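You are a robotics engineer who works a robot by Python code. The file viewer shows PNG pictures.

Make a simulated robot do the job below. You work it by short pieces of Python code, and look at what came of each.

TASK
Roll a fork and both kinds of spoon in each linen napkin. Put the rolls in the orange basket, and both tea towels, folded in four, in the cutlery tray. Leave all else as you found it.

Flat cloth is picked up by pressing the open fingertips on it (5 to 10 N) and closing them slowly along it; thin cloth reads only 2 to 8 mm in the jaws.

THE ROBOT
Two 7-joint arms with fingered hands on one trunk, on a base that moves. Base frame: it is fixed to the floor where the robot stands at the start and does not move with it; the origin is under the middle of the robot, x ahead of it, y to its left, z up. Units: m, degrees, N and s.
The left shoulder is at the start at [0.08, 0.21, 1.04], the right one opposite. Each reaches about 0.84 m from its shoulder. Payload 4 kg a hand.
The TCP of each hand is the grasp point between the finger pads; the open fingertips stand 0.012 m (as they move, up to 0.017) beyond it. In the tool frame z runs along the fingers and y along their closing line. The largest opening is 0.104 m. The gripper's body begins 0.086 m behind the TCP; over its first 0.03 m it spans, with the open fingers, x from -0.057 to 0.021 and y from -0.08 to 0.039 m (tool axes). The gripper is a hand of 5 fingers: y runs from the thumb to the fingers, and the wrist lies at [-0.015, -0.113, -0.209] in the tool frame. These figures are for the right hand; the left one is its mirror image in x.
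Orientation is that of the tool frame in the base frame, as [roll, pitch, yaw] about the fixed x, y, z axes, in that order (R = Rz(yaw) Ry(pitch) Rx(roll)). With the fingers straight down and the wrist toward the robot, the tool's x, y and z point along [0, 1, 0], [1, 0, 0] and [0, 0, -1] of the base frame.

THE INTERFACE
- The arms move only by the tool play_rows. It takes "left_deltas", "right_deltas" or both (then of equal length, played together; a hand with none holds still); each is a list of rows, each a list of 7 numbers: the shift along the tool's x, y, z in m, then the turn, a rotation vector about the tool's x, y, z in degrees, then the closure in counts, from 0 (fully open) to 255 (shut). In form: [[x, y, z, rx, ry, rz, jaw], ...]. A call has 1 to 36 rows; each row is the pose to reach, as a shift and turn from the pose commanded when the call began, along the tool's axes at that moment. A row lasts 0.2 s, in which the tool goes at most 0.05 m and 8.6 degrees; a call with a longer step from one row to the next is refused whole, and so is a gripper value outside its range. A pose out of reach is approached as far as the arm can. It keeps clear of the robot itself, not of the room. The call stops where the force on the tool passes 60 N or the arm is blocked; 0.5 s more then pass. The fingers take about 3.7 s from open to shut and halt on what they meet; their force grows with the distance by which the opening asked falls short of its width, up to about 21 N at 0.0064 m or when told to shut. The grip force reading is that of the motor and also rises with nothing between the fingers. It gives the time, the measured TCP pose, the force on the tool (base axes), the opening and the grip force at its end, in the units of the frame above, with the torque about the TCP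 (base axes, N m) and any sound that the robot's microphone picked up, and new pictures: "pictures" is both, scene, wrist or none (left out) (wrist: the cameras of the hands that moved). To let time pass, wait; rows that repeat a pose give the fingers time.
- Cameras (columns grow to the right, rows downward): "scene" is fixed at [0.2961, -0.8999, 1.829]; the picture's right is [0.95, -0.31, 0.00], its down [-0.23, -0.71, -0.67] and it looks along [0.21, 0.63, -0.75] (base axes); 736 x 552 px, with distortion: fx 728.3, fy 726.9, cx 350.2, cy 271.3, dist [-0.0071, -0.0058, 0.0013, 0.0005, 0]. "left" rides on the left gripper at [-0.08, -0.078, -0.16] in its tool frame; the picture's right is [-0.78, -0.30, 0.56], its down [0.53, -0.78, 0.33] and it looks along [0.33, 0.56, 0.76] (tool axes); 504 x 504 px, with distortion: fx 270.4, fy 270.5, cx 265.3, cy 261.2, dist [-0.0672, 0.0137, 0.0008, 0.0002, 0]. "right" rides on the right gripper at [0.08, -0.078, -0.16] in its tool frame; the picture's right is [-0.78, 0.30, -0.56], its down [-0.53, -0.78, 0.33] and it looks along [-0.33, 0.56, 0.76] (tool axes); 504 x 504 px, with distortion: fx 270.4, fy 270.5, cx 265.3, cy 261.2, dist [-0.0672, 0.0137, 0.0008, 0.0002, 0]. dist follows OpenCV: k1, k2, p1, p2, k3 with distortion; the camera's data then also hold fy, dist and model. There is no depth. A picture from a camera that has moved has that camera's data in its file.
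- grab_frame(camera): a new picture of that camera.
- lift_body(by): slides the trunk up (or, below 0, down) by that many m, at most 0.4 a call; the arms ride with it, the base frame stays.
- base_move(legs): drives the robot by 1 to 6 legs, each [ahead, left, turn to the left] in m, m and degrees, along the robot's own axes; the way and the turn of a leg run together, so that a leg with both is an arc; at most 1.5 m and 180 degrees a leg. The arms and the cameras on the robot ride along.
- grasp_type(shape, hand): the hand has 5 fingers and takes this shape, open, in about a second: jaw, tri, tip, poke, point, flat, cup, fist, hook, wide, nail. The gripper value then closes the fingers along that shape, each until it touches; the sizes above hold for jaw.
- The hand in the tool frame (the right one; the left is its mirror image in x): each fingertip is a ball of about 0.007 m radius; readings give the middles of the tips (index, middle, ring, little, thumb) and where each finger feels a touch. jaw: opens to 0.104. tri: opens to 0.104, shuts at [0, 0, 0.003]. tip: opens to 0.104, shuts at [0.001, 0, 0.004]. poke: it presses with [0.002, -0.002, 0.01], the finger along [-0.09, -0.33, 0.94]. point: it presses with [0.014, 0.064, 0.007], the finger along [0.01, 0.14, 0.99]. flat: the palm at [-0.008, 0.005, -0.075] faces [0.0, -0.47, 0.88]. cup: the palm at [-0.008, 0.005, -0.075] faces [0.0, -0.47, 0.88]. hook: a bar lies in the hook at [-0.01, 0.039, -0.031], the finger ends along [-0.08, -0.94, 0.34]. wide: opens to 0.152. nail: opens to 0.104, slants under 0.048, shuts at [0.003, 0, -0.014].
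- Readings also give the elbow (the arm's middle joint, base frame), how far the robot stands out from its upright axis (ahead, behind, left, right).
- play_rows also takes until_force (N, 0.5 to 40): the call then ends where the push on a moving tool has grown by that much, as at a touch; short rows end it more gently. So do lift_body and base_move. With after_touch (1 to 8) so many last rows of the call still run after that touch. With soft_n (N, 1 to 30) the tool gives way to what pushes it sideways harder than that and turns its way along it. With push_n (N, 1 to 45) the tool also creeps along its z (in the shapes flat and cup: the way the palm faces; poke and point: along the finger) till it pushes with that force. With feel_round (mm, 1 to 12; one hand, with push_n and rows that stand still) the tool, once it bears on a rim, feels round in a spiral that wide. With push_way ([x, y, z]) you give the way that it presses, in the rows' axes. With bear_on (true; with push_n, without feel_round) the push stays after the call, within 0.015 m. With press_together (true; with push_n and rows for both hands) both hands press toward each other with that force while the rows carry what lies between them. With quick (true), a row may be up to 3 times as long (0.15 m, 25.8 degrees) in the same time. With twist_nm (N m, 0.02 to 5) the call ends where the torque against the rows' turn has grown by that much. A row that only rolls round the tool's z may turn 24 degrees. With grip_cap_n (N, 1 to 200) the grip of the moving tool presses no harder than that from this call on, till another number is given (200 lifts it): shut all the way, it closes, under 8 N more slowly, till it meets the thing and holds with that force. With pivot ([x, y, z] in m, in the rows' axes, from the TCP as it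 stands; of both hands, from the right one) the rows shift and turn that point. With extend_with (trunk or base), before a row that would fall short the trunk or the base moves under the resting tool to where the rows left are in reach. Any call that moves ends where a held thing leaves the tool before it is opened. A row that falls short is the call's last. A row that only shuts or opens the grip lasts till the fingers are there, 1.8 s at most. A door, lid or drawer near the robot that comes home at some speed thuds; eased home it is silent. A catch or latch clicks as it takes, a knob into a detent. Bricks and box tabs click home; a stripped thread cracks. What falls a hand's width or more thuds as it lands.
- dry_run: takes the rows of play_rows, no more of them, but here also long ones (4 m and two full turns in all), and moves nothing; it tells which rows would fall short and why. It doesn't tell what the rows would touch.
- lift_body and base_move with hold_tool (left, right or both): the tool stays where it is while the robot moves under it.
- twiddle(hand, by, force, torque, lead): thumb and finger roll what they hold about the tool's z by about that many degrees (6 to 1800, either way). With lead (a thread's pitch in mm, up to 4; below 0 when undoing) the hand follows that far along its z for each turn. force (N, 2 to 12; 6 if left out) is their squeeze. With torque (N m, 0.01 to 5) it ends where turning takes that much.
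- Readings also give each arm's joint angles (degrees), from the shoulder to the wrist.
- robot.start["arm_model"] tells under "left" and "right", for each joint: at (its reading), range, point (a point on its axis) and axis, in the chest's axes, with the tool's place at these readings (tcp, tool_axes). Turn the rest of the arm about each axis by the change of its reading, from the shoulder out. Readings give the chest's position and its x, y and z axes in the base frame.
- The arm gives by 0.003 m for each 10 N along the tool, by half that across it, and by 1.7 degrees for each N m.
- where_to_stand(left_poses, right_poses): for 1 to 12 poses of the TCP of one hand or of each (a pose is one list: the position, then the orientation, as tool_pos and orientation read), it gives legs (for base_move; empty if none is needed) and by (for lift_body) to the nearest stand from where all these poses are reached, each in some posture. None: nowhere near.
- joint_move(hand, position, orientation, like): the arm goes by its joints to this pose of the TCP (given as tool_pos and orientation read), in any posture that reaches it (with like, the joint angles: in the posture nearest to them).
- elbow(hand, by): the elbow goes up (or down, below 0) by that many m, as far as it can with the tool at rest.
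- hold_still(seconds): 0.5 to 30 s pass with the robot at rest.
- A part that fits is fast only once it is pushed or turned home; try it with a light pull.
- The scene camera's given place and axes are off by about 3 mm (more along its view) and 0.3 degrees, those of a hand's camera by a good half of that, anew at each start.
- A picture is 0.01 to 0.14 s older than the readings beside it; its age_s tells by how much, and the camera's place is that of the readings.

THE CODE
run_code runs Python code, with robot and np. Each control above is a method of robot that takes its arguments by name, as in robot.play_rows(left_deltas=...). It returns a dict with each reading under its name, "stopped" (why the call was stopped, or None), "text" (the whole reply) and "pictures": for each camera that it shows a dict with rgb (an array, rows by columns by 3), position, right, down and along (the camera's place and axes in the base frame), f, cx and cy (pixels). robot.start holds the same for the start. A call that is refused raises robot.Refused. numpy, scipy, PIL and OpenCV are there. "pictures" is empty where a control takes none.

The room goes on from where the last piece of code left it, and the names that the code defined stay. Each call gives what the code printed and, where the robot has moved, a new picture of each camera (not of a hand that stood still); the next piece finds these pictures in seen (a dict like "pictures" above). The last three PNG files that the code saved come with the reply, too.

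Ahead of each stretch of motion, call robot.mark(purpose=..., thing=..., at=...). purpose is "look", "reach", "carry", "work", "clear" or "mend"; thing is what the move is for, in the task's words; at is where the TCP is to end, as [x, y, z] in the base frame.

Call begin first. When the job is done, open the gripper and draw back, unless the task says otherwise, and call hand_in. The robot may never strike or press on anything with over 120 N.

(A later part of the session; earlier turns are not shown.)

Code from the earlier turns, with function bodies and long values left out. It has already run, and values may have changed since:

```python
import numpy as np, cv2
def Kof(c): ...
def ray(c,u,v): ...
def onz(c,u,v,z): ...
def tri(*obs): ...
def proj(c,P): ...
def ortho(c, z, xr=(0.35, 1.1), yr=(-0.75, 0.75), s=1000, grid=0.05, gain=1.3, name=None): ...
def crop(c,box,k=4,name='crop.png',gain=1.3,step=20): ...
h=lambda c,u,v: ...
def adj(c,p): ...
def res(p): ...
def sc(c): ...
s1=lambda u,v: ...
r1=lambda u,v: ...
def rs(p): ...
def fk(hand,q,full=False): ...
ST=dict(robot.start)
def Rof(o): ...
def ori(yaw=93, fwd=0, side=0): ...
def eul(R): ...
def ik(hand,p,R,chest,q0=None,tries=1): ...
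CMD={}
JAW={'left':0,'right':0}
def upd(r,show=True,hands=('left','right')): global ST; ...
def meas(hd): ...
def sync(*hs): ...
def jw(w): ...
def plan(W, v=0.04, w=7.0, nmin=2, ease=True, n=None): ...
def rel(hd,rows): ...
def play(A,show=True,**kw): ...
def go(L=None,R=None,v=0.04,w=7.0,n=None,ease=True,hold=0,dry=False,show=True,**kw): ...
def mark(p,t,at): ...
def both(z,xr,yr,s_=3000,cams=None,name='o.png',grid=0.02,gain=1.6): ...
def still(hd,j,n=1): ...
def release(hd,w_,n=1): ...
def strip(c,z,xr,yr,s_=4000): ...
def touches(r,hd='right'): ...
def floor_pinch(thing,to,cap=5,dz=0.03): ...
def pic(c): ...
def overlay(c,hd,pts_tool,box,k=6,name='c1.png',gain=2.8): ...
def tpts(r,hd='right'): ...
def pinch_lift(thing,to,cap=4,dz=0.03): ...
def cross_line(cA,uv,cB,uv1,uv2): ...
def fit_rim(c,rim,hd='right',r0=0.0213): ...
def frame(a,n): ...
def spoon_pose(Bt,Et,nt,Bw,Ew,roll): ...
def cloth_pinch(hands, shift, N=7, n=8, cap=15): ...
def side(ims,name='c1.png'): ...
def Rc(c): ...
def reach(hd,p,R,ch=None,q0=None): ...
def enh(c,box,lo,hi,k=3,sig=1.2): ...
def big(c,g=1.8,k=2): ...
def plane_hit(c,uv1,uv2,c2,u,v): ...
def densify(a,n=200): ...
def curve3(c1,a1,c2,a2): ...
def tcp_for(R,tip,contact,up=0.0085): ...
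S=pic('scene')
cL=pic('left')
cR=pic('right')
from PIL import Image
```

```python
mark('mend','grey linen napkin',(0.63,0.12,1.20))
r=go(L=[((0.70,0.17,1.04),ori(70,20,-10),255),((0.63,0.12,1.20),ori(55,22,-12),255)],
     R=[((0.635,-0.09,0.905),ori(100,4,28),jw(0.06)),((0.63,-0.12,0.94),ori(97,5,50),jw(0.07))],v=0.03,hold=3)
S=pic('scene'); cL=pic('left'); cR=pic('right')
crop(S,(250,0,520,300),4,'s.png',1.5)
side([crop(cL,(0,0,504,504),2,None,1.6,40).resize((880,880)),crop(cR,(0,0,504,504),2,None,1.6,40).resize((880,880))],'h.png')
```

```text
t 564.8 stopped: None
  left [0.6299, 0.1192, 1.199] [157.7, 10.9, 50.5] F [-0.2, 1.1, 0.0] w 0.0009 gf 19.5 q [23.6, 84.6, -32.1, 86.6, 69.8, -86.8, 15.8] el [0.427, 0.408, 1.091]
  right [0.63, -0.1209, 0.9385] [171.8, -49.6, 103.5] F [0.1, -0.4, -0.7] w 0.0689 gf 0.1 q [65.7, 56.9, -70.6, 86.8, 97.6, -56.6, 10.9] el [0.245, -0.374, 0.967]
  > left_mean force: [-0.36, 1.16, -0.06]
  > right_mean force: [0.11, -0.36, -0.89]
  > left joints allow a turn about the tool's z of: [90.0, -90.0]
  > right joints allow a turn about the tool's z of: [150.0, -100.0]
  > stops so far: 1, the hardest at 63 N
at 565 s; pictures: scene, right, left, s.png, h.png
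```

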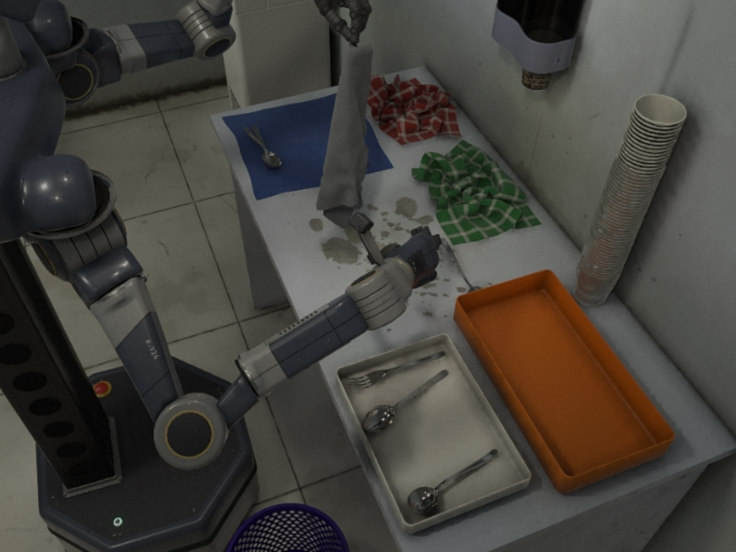

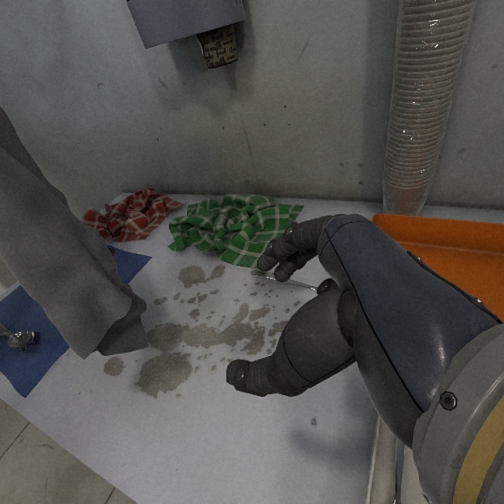

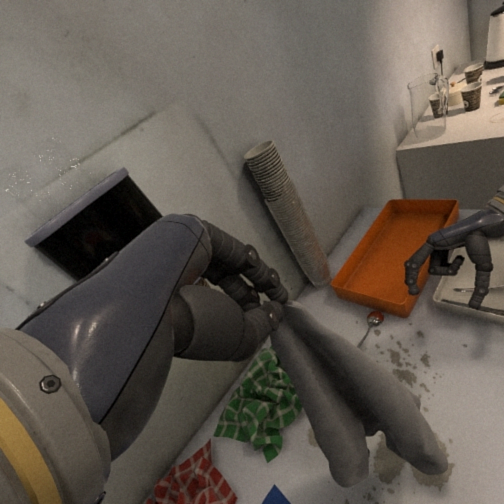

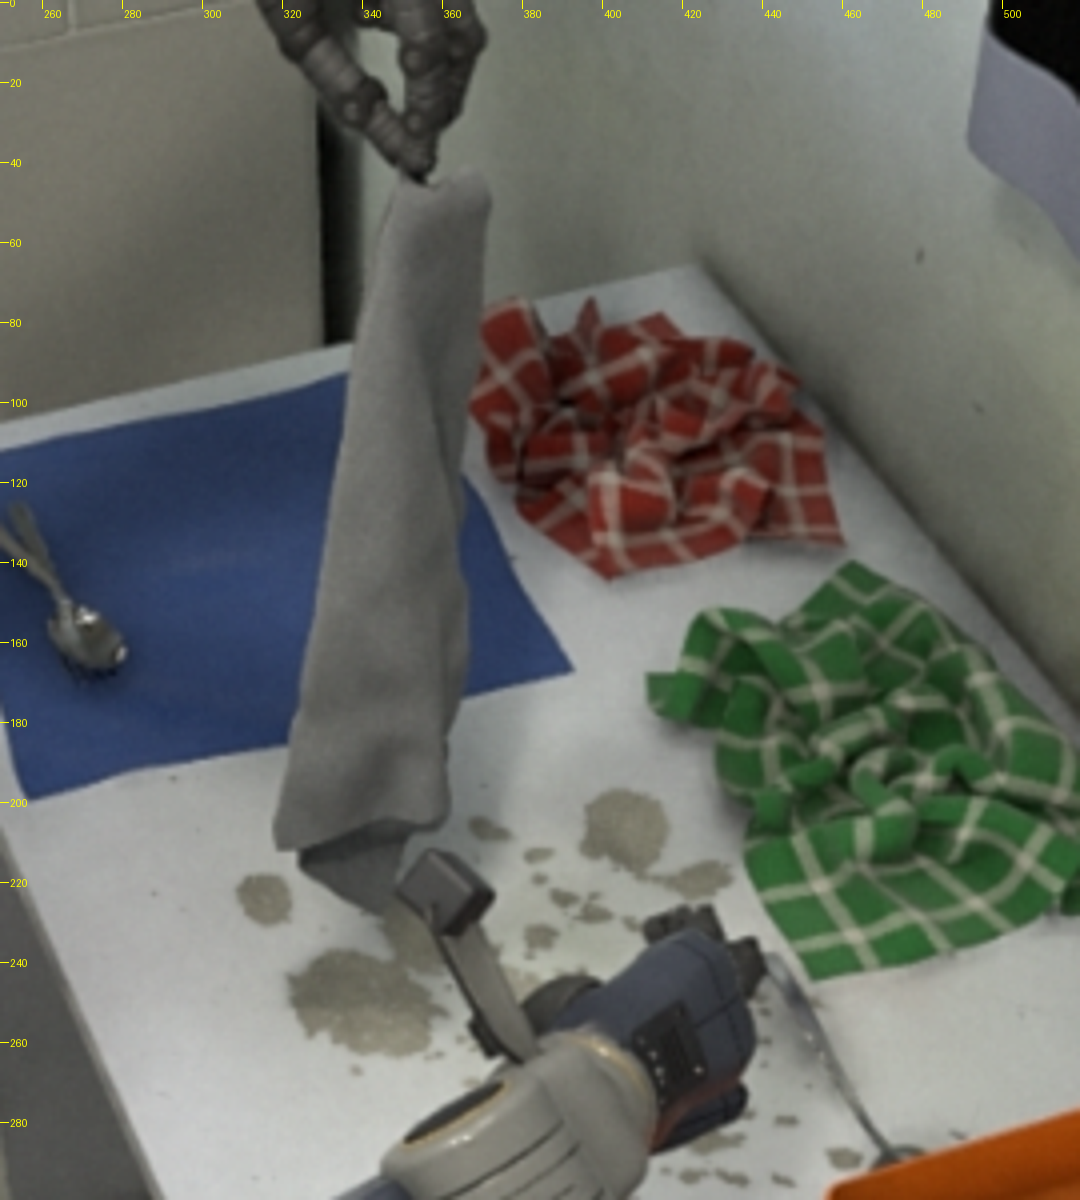

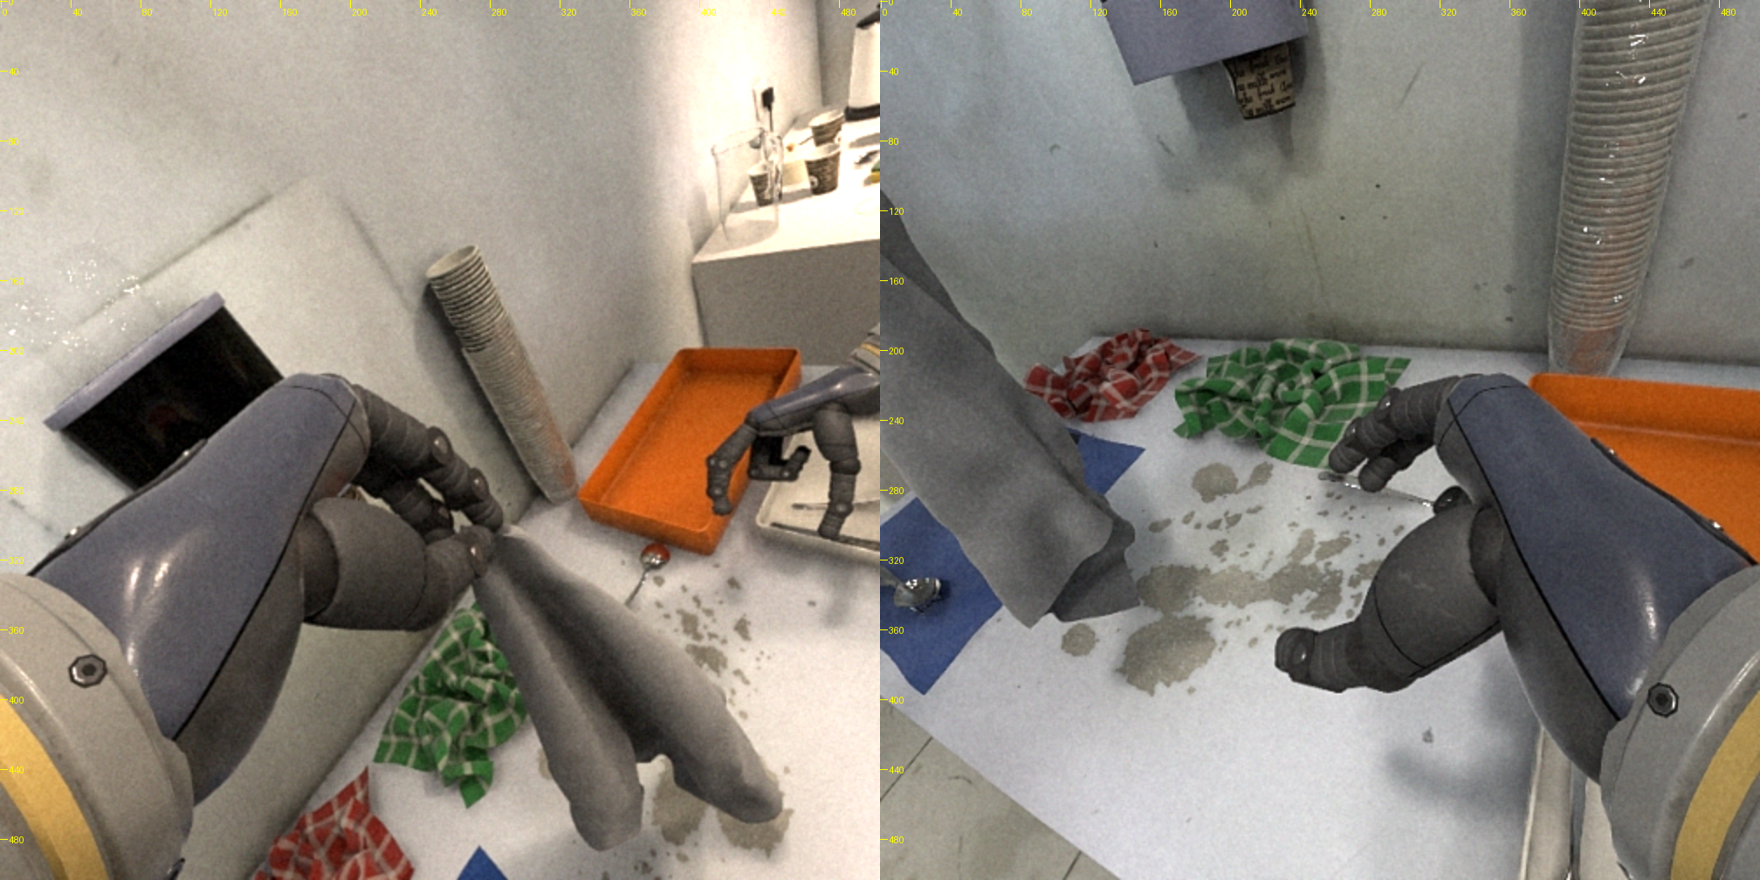

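```python
S=pic('scene'); cL=pic('left'); cR=pic('right')
side([crop(S,(300,0,400,100),8,None,1.6,10),crop(cL,(230,260,330,360),8,None,1.5,10)],'a.png')
side([crop(S,(295,140,395,250),8,None,1.6,10),crop(cR,(50,240,160,365),7,None,1.7,10)],'b.png')
crop(cL,(260,280,470,500),5,'c.png',1.5,20)
print(ST['text'])
```

```text
t: 564.8
left_tool_pos: [0.6299, 0.1192, 1.199]
left_orientation: [157.7, 10.9, 50.5]
left_contact_force: [-0.2, 1.1, 0.0]
left_mean force: [-0.36, 1.16, -0.06]
left_moment: [-0.19, 0.0, -0.2]
left_grip_width: 0.0009
left_grip_force: 19.5
left_shape: tri
left_fingertips: [[-0.0102, 0.0112, 0.0047], [0.0103, 0.0021, 0.0013], [0.0259, -0.0036, -0.0663], [0.0361, -0.0059, -0.0708], [-0.0026, 0.0016, -0.0007]]
left_joint angles: [23.6, 84.6, -32.1, 86.6, 69.8, -86.8, 15.8]
left_elbow: [0.427, 0.408, 1.091]
right_tool_pos: [0.63, -0.1209, 0.9385]
right_orientation: [171.8, -49.6, 103.5]
right_contact_force: [0.1, -0.4, -0.7]
right_mean force: [0.11, -0.36, -0.89]
right_moment: [0.19, -0.19, -0.11]
right_grip_width: 0.0689
right_grip_force: 0.1
right_shape: tri
right_fingertips: [[0.0088, 0.0405, 0.0039], [-0.009, 0.0425, 0.0036], [-0.0252, -0.007, -0.0555], [-0.0365, -0.008, -0.0615], [0.0002, -0.0427, 0.003]]
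right_joint angles: [65.7, 56.9, -70.6, 86.8, 97.6, -56.6, 10.9]
right_elbow: [0.245, -0.374, 0.967]
left joints allow a turn about the tool's z of: [90.0, -90.0]
right joints allow a turn about the tool's z of: [150.0, -100.0]
trunk travel left (down, up): [-0.511, 0.329]
robot x, y, heading: [0.0812, 0.0703, -0.1]
stands out: [0.62, 0.27, 0.41, 0.51]
chest position: [0.0832, 0.0684, 1.1362]
chest axes: [[1.0, 0.002, -0.0028], [-0.002, 1.0, 0.0005], [0.0028, -0.0005, 1.0]]
stops so far: 1, the hardest at 63 N
at 567 s; pictures: a.png, b.png, c.png
```

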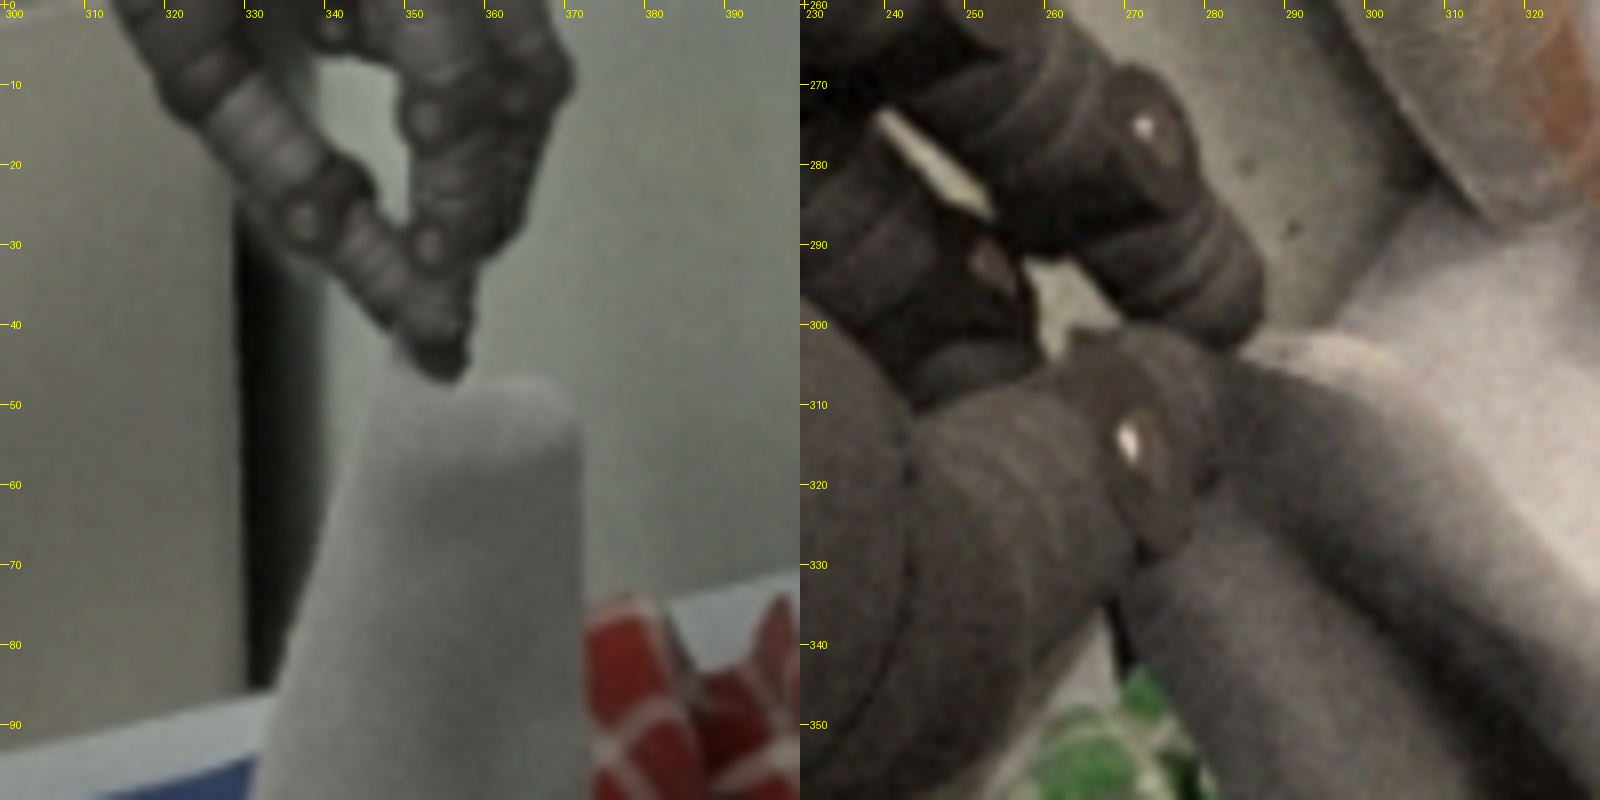

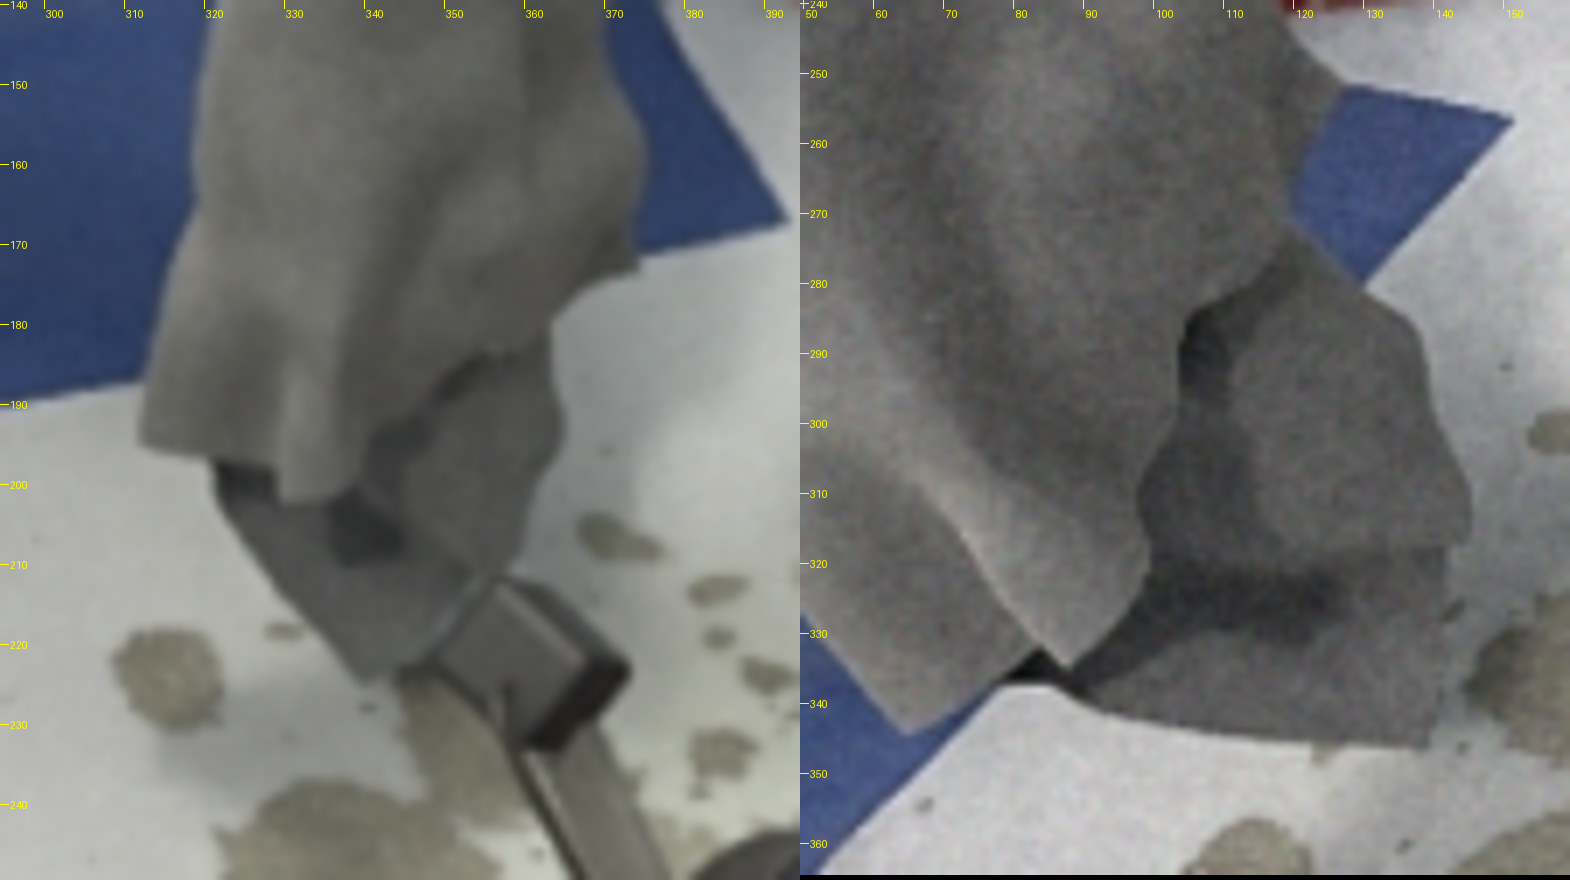

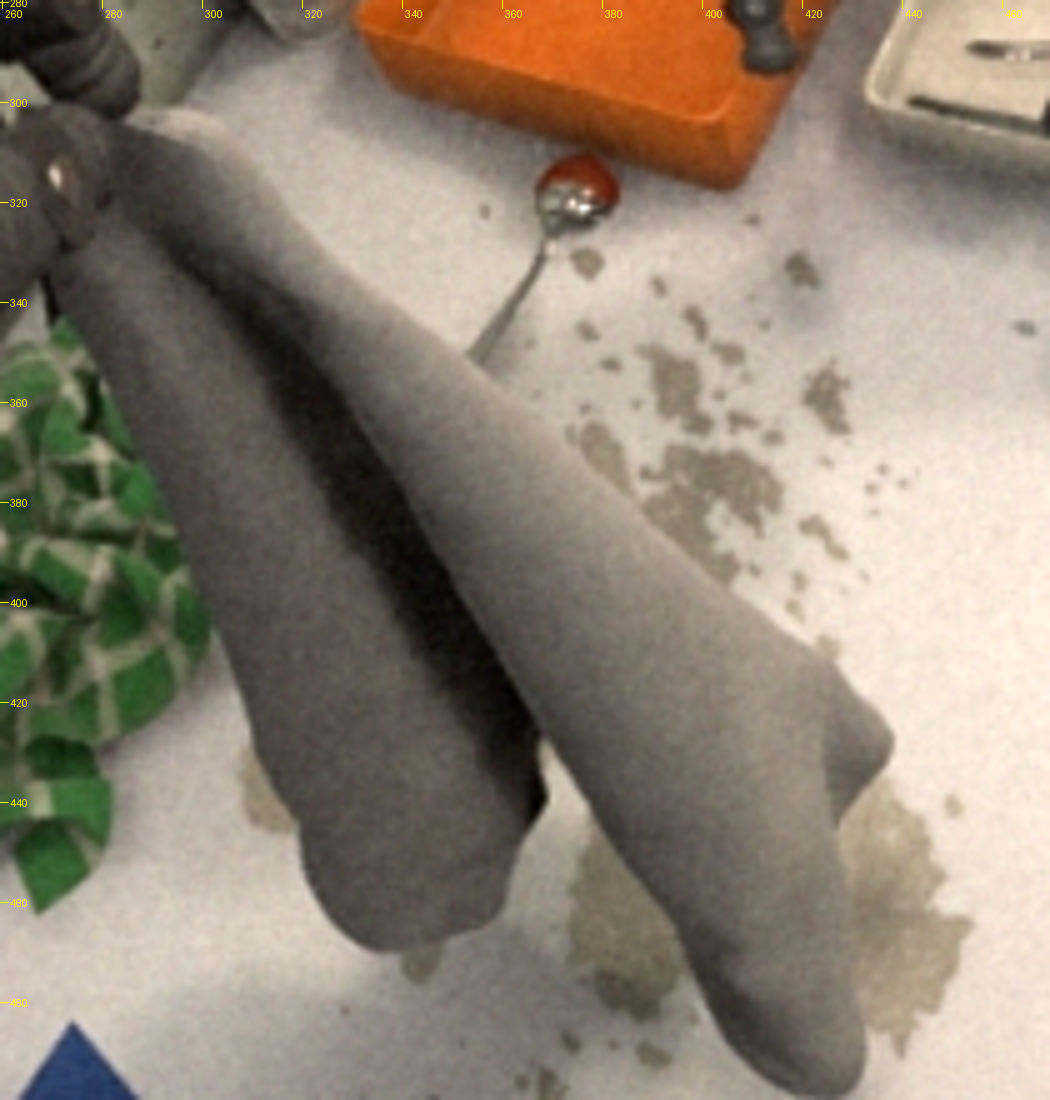

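```python
print(tri((S,374.5,173),(cR,127,252)))
print(tri((S,331,202),(cR,88,335),(cL,437,428)))
print(tri((S,312,195),(cR,65,344),(cL,425,497)))
print(tri((S,340,225),(cR,139,346)))
print(tri((S,363,181),(cR,104,285)),tri((S,345,189),(cR,98,308)))
for c,u,v in[(S,374.5,173),(cR,127,252)]:print(ray(c,u,v))
S2=pic('scene');cR2=pic('right')
side([crop(S,(295,100,395,240),5,None,1.6,10),crop(S2,(295,100,395,240),5,None,1.6,10)],'a.png')
side([crop(cR,(0,120,160,365),4,None,1.7,20),crop(cR2,(0,120,160,365),4,None,1.7,20)],'b.png')
```

```text
(array([0.6708, 0.1027, 0.9069]), [0.0, 0.0])
(array([0.5692, 0.0582, 0.8993]), [0.0006, 0.0018, 0.0014])
(array([0.5533, 0.1314, 0.8593]), [0.0014, 0.0025, 0.0039])
(array([0.5999, 0.1037, 0.7861]), [0.0007, 0.0007])
(array([0.6245, 0.0664, 0.9236]), [0.0108, 0.0108]) (array([0.6012, 0.0845, 0.8964]), [0.0051, 0.0051])
(array([ 0.29737143, -0.90087653,  1.82863943]), array([ 0.26427958,  0.71033993, -0.65235994]))
(array([ 0.5459, -0.2026,  1.096 ]), array([ 0.32856231,  0.80298089, -0.497261  ]))
at 567 s; pictures: a.png, b.png
```

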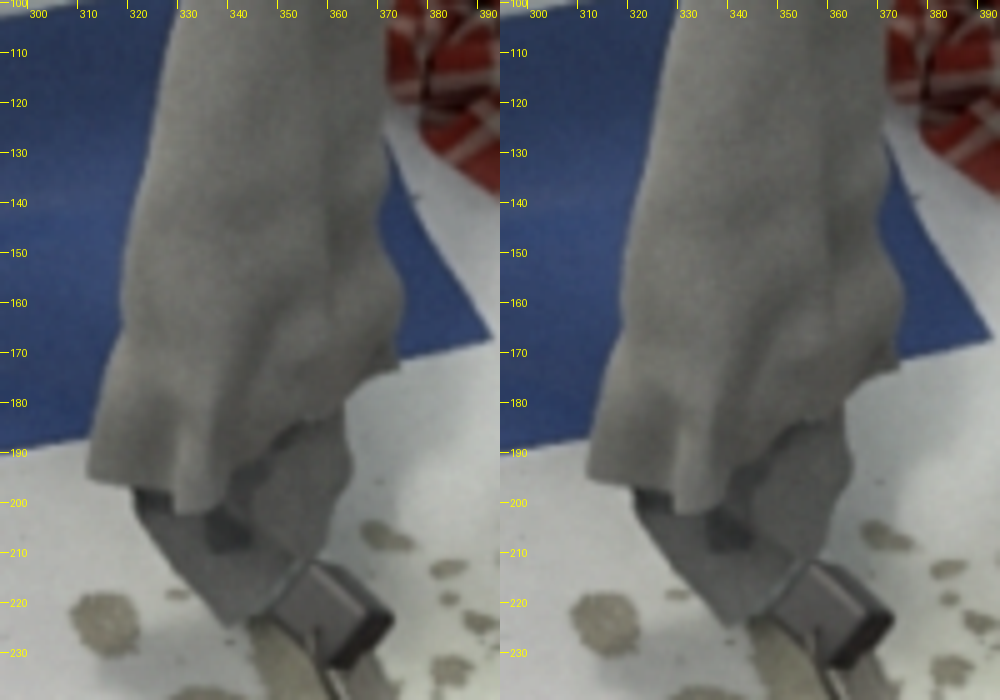

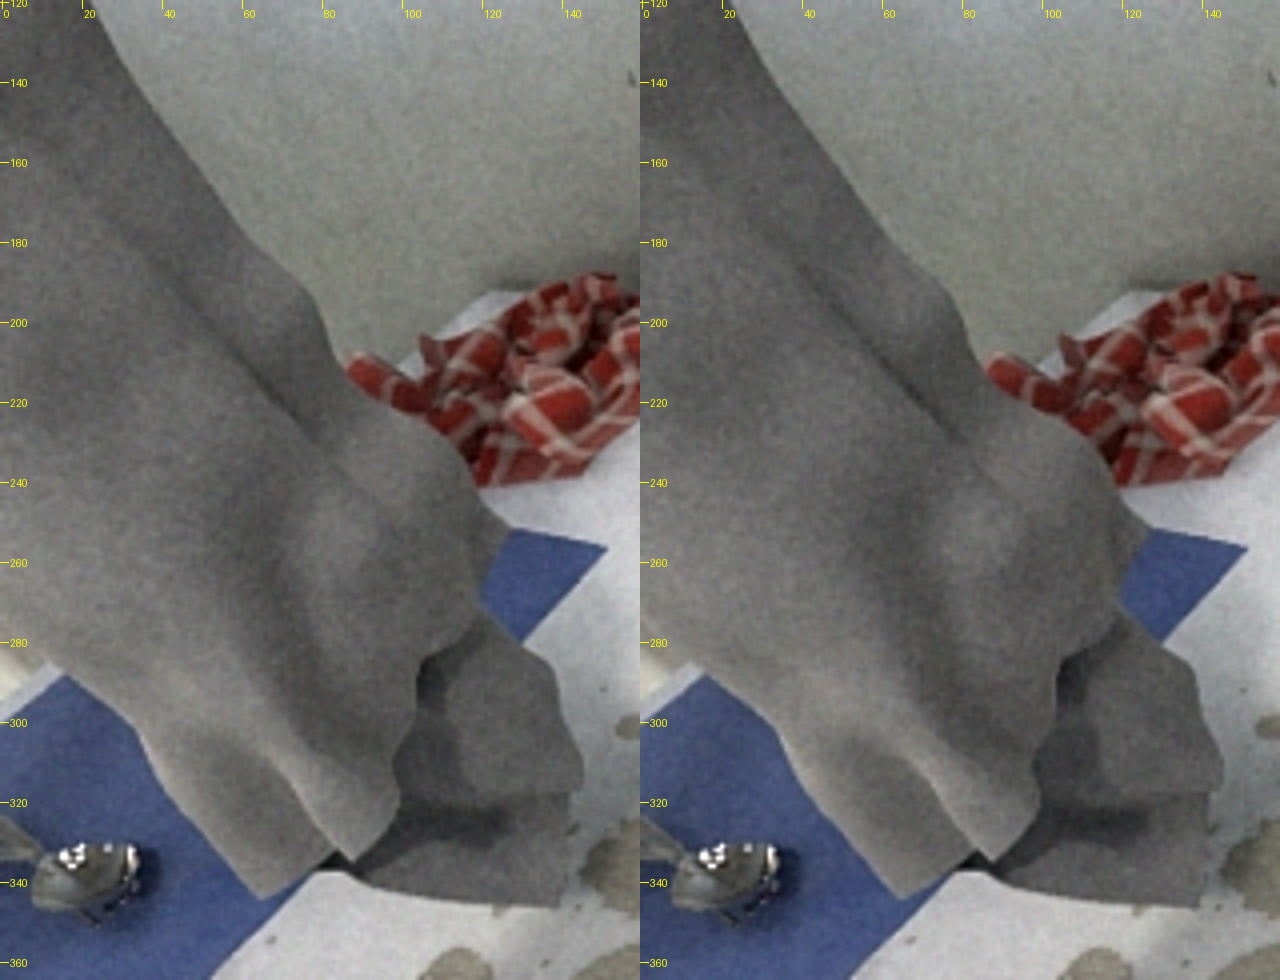

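```python
for yw in (20,0,-20,-40):
    for p in [(0.63,0.12,1.20),(0.58,0.16,1.20)]:
        print('L',yw,p,reach('left',np.array(p),ori(yw,22,-12)))
for yw in (120,140,160,180,200):
    for sd in (30,45):
        print('R',yw,sd,reach('right',np.array((0.63,0.085,0.92)),ori(yw,0,sd)), reach('right',np.array((0.58,0.125,0.92)),ori(yw,0,sd))[1:3])
print([(j['range']) for j in robot.start['arm_model']['right']['joints']] if 'joints' in robot.start['arm_model']['right'] else robot.start['arm_model']['right'])
```

```text
L 20 (0.63, 0.12, 1.2) ([23, 92, -39, 57, 105, -90, -26], np.float64(0.0), 25, [0.43, 0.41, 1.13])
L 20 (0.58, 0.16, 1.2) ([34, 90, -39, 70, 112, -91, -21], np.float64(0.0), 24, [0.4, 0.46, 1.12])
L 0 (0.63, 0.12, 1.2) ([12, 99, -38, 31, 111, -107, -48], np.float64(0.0), 8, [0.45, 0.36, 1.17])
L 0 (0.58, 0.16, 1.2) ([25, 95, -41, 51, 121, -105, -40], np.float64(0.0), 10, [0.43, 0.42, 1.15])
L -20 (0.63, 0.12, 1.2) ([-10, 124, -34, 2, 89, -115, -91], np.float64(0.2206), 0, [0.42, 0.24, 1.29])
L -20 (0.58, 0.16, 1.2) ([16, 106, -64, 26, 142, -115, -63], np.float64(0.0324), 0, [0.44, 0.38, 1.21])
L -40 (0.63, 0.12, 1.2) ([-40, 124, -52, 2, 81, -115, -134], np.float64(0.4891), 0, [0.37, 0.13, 1.29])
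L -40 (0.58, 0.16, 1.2) ([-16, 124, -47, 2, 97, -115, -106], np.float64(0.2997), 0, [0.41, 0.22, 1.29])
R 120 30 ([27, 65, -67, 79, 77, -63, 21], np.float64(0.0), 52, [0.39, -0.28, 1.0]) (np.float64(0.0), 54)
R 120 45 ([27, 57, -58, 73, 86, -64, 12], np.float64(0.0), 51, [0.37, -0.27, 0.97]) (np.float64(0.0), 56)
R 140 30 ([19, 67, -60, 62, 91, -74, -8], np.float64(0.0), 41, [0.41, -0.25, 1.01]) (np.float64(0.0), 46)
R 140 45 ([16, 64, -51, 51, 98, -80, -13], np.float64(0.0), 35, [0.41, -0.23, 0.99]) (np.float64(0.0), 41)
R 160 30 ([9, 74, -56, 41, 99, -87, -33], np.float64(0.0), 28, [0.44, -0.2, 1.04]) (np.float64(0.0), 34)
R 160 45 ([-1, 76, -43, 16, 96, -98, -39], np.float64(0.0), 14, [0.45, -0.15, 1.05]) (np.float64(0.0), 25)
R 180 30 ([-10, 85, -42, 3, 85, -103, -64], np.float64(0.0), 1, [0.46, -0.1, 1.1]) (np.float64(0.0), 19)
R 180 45 ([-32, 96, -59, 2, 97, -115, -87], np.float64(0.3374), 0, [0.42, 0.0, 1.16]) (np.float64(0.037), 0)
R 200 30 ([-35, 96, -64, 2, 91, -115, -104], np.float64(0.3009), 0, [0.42, 0.02, 1.16]) (np.float64(0.0487), 0)
R 200 45 ([-50, 94, -74, 2, 99, -115, -114], np.float64(0.4916), 0, [0.37, 0.08, 1.15]) (np.float64(0.348), 0)
{'at': [68.49, 89.46, -53.94, 114.03, 78.21, -96.21, 40.4], 'range': [[-107.0, 107.0], [-66.0, 124.0], [-147.0, 147.0], [2.0, 147.0], [-164.0, 164.0], [-115.0, 115.0], [-172.0, 172.0]], 'point': [[0.0772, -0.2084, 0.0706], [0.0774, -0.2085, 0.0006], [0.1104, -0.2923, -0.0001], [0.1723, -0.4935, -0.0134], [0.2111, -0.4169, 0.034], [0.3209, -0.2852, 0.1445], [0.3632, -0.2853, 0.0887]], 'axis': [[0.0025, -0.0014, -1.0], [-0.9304, -0.3666, -0.0018], [0.3666, -0.9303, -0.0072], [-0.5469, -0.2218, 0.8073], [0.5381, 0.6456, 0.5419], [0.5161, -0.7606, 0.3938], [0.6043, -0.0025, -0.7967]], 'slides': [False, False, False, False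, False, False, False], 'tcp': [0.435, -0.2708, -0.0644], 'tool_axes': [[0.0003, 1.0, -0.0029], [1.0, -0.0003, 0.0032], [0.0032, -0.0029, -1.0]]}
at 567 s; pictures: none, as the robot has not moved
```

```python
mark('mend','grey linen napkin',(0.68,0.075,0.93))
r=go(L=[((0.60,0.14,1.20),ori(36,22,-12),255),((0.57,0.16,1.20),ori(17,22,-12),255)],
     R=[((0.675,-0.03,0.935),ori(128,2,40),jw(0.06)),((0.68,0.075,0.93),ori(158,0,32),jw(0.055))],v=0.03,w=5.5,hold=6)
S=pic('scene'); cL=pic('left'); cR=pic('right')
crop(S,(230,0,500,300),4,'s.png',1.5)
side([crop(cL,(0,0,504,504),2,None,1.4,40).resize((880,880)),crop(cR,(0,0,504,504),2,None,1.6,40).resize((880,880))],'h.png')
```

```text
t 571.5 stopped: None
  left [0.5698, 0.1591, 1.1996] [157.6, 11.4, 12.4] F [0.4, 1.0, 0.1] w 0.0007 gf 20.2 q [23.6, 83.9, -22.0, 71.2, 98.5, -103.7, -18.3] el [0.428, 0.405, 1.087]
  right [0.6799, 0.0744, 0.9298] [179.8, -32.0, 158.0] F [0.1, -0.3, -0.4] w 0.0557 gf 0.0 q [-0.2, 83.6, -62.7, 12.9, 109.5, -90.4, -45.3] el [0.458, -0.157, 1.094]
  > left_mean force: [0.26, 0.02, 0.29]
  > right_mean force: [-0.22, -1.11, -0.63]
  > left joints allow a turn about the tool's z of: [50.0, -100.0]
  > right joints allow a turn about the tool's z of: [110.0, 0.0]
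  > stops so far: 1, the hardest at 63 N
at 572 s; pictures: scene, right, left, s.png, h.png
```

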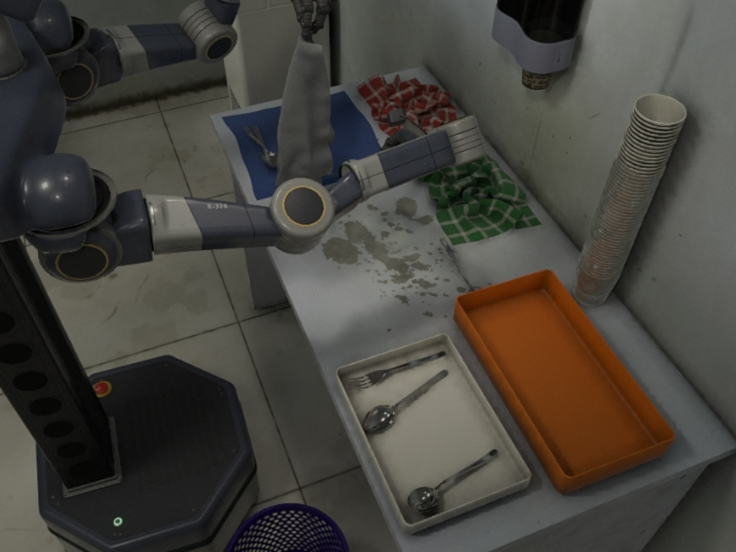

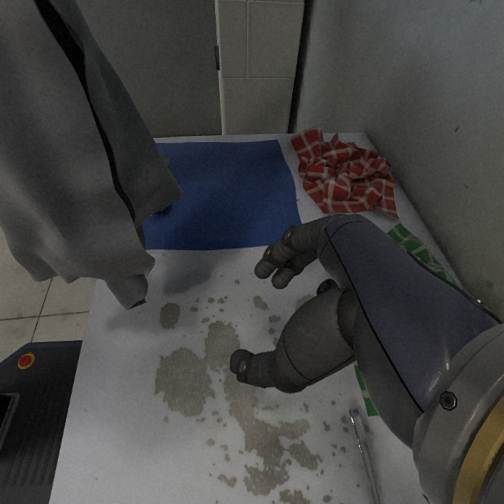

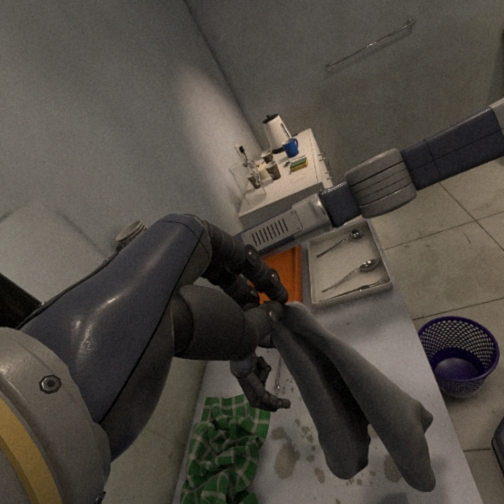

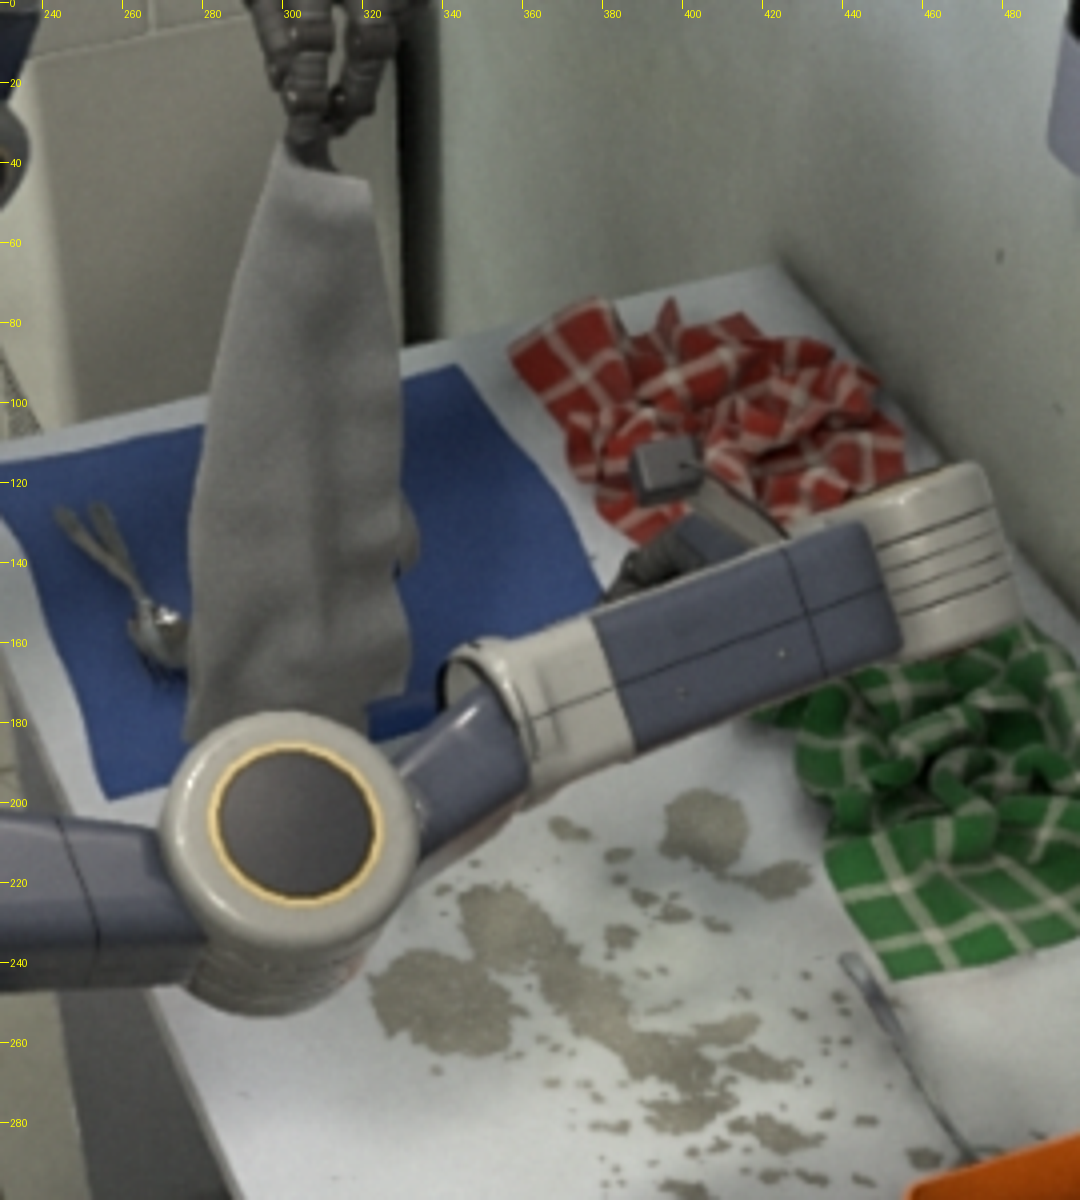

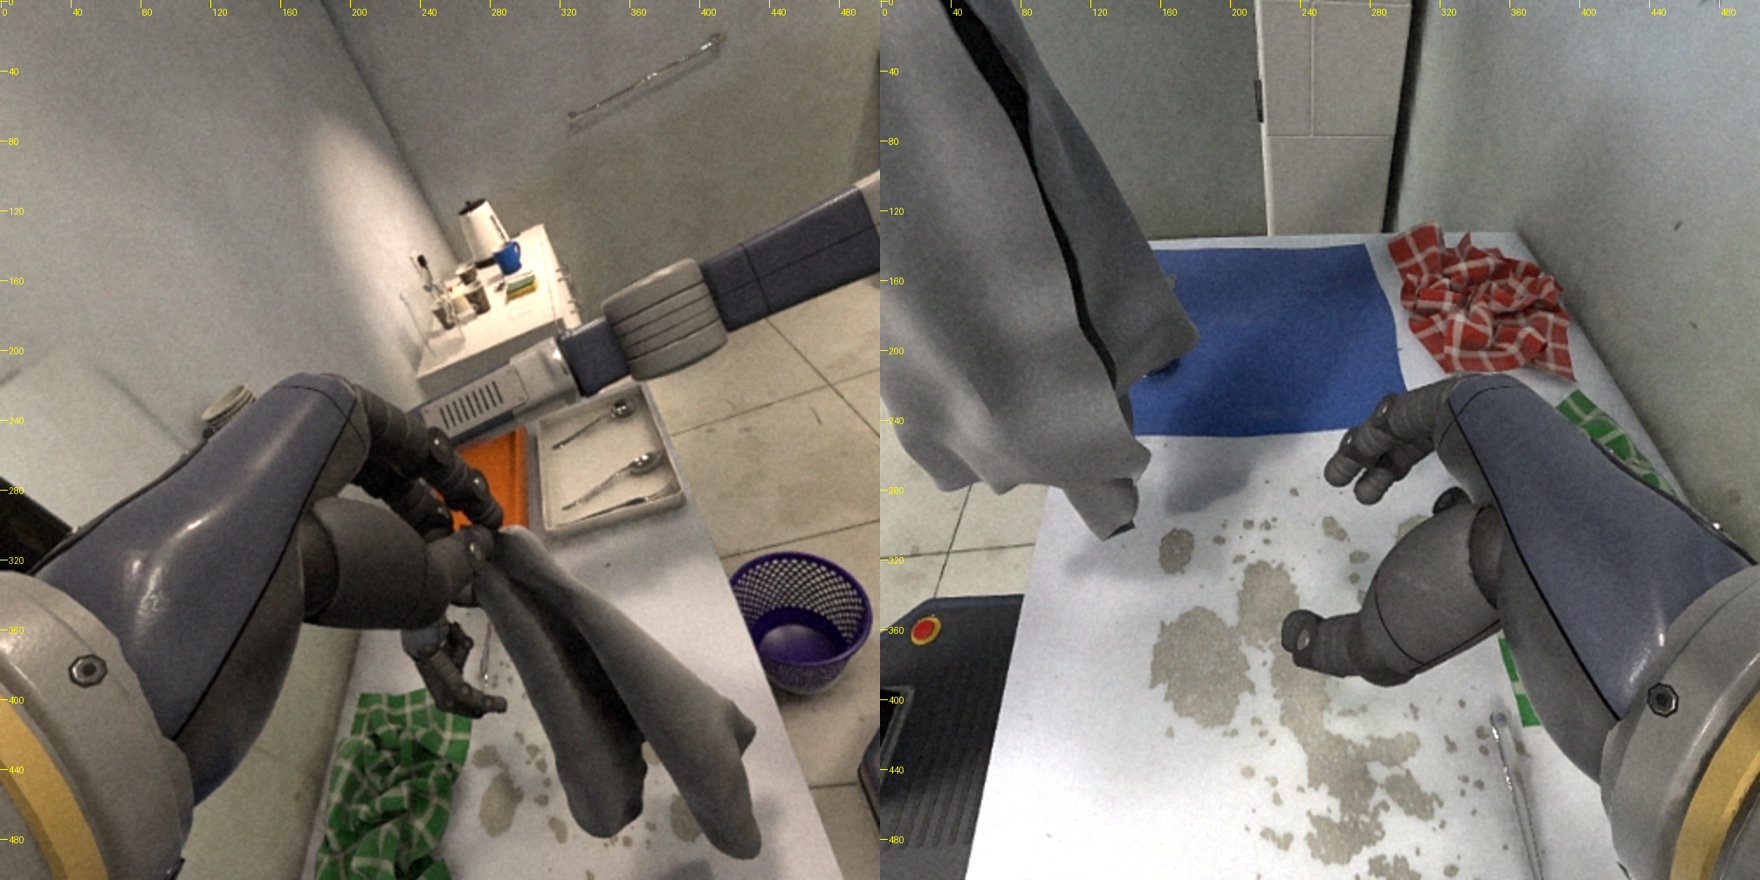

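```python
import time; time.sleep(1.0)
S=pic('scene'); cL=pic('left'); cR=pic('right')
side([crop(S,(270,90,350,200),8,None,1.6,10),crop(cR,(60,130,210,320),5,None,1.8,10)],'a.png')
```

```text
at 572 s; pictures: a.png
```

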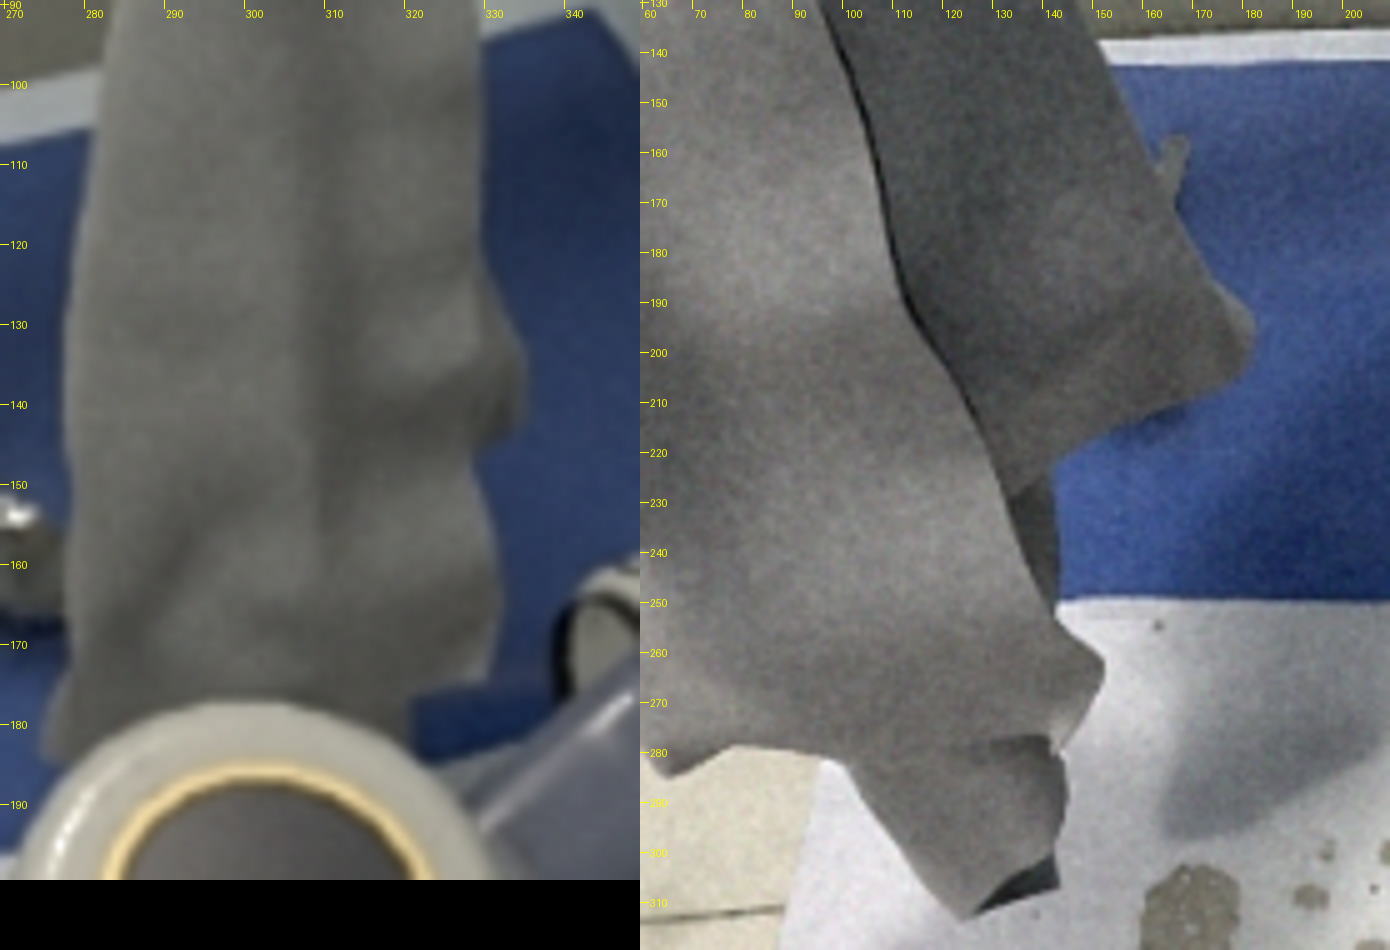

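```python
print('corner',tri((S,330.5,174.5),(cR,142.5,280.5)))
print('bulge',tri((S,332,165),(cR,152,263)))
print('edge',tri((S,328.5,148),(cR,132,230)),tri((S,329,125),(cR,112,190)))
print('back',tri((S,335,138),(cR,182,197)))
print('hem',tri((S,275,184),(cR,38,280)),)
for uv in [(125,279),(100,281),(80,278),(65,285)]:
    o,d=ray(cR,*uv)
    print(uv,[ (o+d*(z-o[2])/d[2]).round(3).tolist() for z in (0.90,0.91)])
for uv in [(325,176),(321,177)]:
    o,d=ray(S,*uv)
    print(uv,[ (o+d*(z-o[2])/d[2]).round(3).tolist() for z in (0.90,0.91)])
```

```text
corner (array([0.5863, 0.1135, 0.9166]), [0.0006, 0.0006])
bulge (array([0.5941, 0.1252, 0.9267]), [0.0023, 0.0023])
edge (array([0.5896, 0.1298, 0.9638]), [0.0034, 0.0034]) (array([0.5925, 0.129 , 1.0089]), [0.0095, 0.0095])
back (array([0.6169, 0.1816, 0.9443]), [0.0013, 0.0013])
hem (array([0.4834, 0.1324, 0.9004]), [0.0048, 0.0048])
(125, 279) [[0.564, 0.125, 0.9], [0.569, 0.119, 0.91]]
(100, 281) [[0.543, 0.124, 0.9], [0.549, 0.118, 0.91]]
(80, 278) [[0.524, 0.128, 0.9], [0.531, 0.122, 0.91]]
(65, 285) [[0.513, 0.121, 0.9], [0.52, 0.115, 0.91]]
(325, 176) [[0.58, 0.132, 0.9], [0.577, 0.121, 0.91]]
(321, 177) [[0.572, 0.132, 0.9], [0.569, 0.12, 0.91]]
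at 572 s; pictures: none, as the robot has not moved
```

```python
mark('mend','grey linen napkin',(0.576,0.121,0.936))
r=go(R=[((0.635,0.112,0.938),ori(160,0,33),jw(0.046)),((0.576,0.121,0.936),ori(163,0,34),jw(0.042))],v=0.022,hold=1)
S=pic('scene'); cL=pic('left'); cR=pic('right')
side([crop(S,(270,90,390,200),7,None,1.6,10),crop(cR,(150,180,360,400),4,None,1.8,20)],'a.png')
```

```text
t 574.6 stopped: None
  right [0.5753, 0.1212, 0.9351] [179.9, -33.7, 163.1] F [0.4, -0.4, -0.9] w 0.0431 gf 0.1 q [12.3, 74.8, -67.6, 54.6, 110.2, -82.2, -23.8] el [0.437, -0.22, 1.05]
  > right joints allow a turn about the tool's z of: [100.0, -40.0]
  > stops so far: 1, the hardest at 63 N
at 575 s; pictures: scene, right, a.png
```

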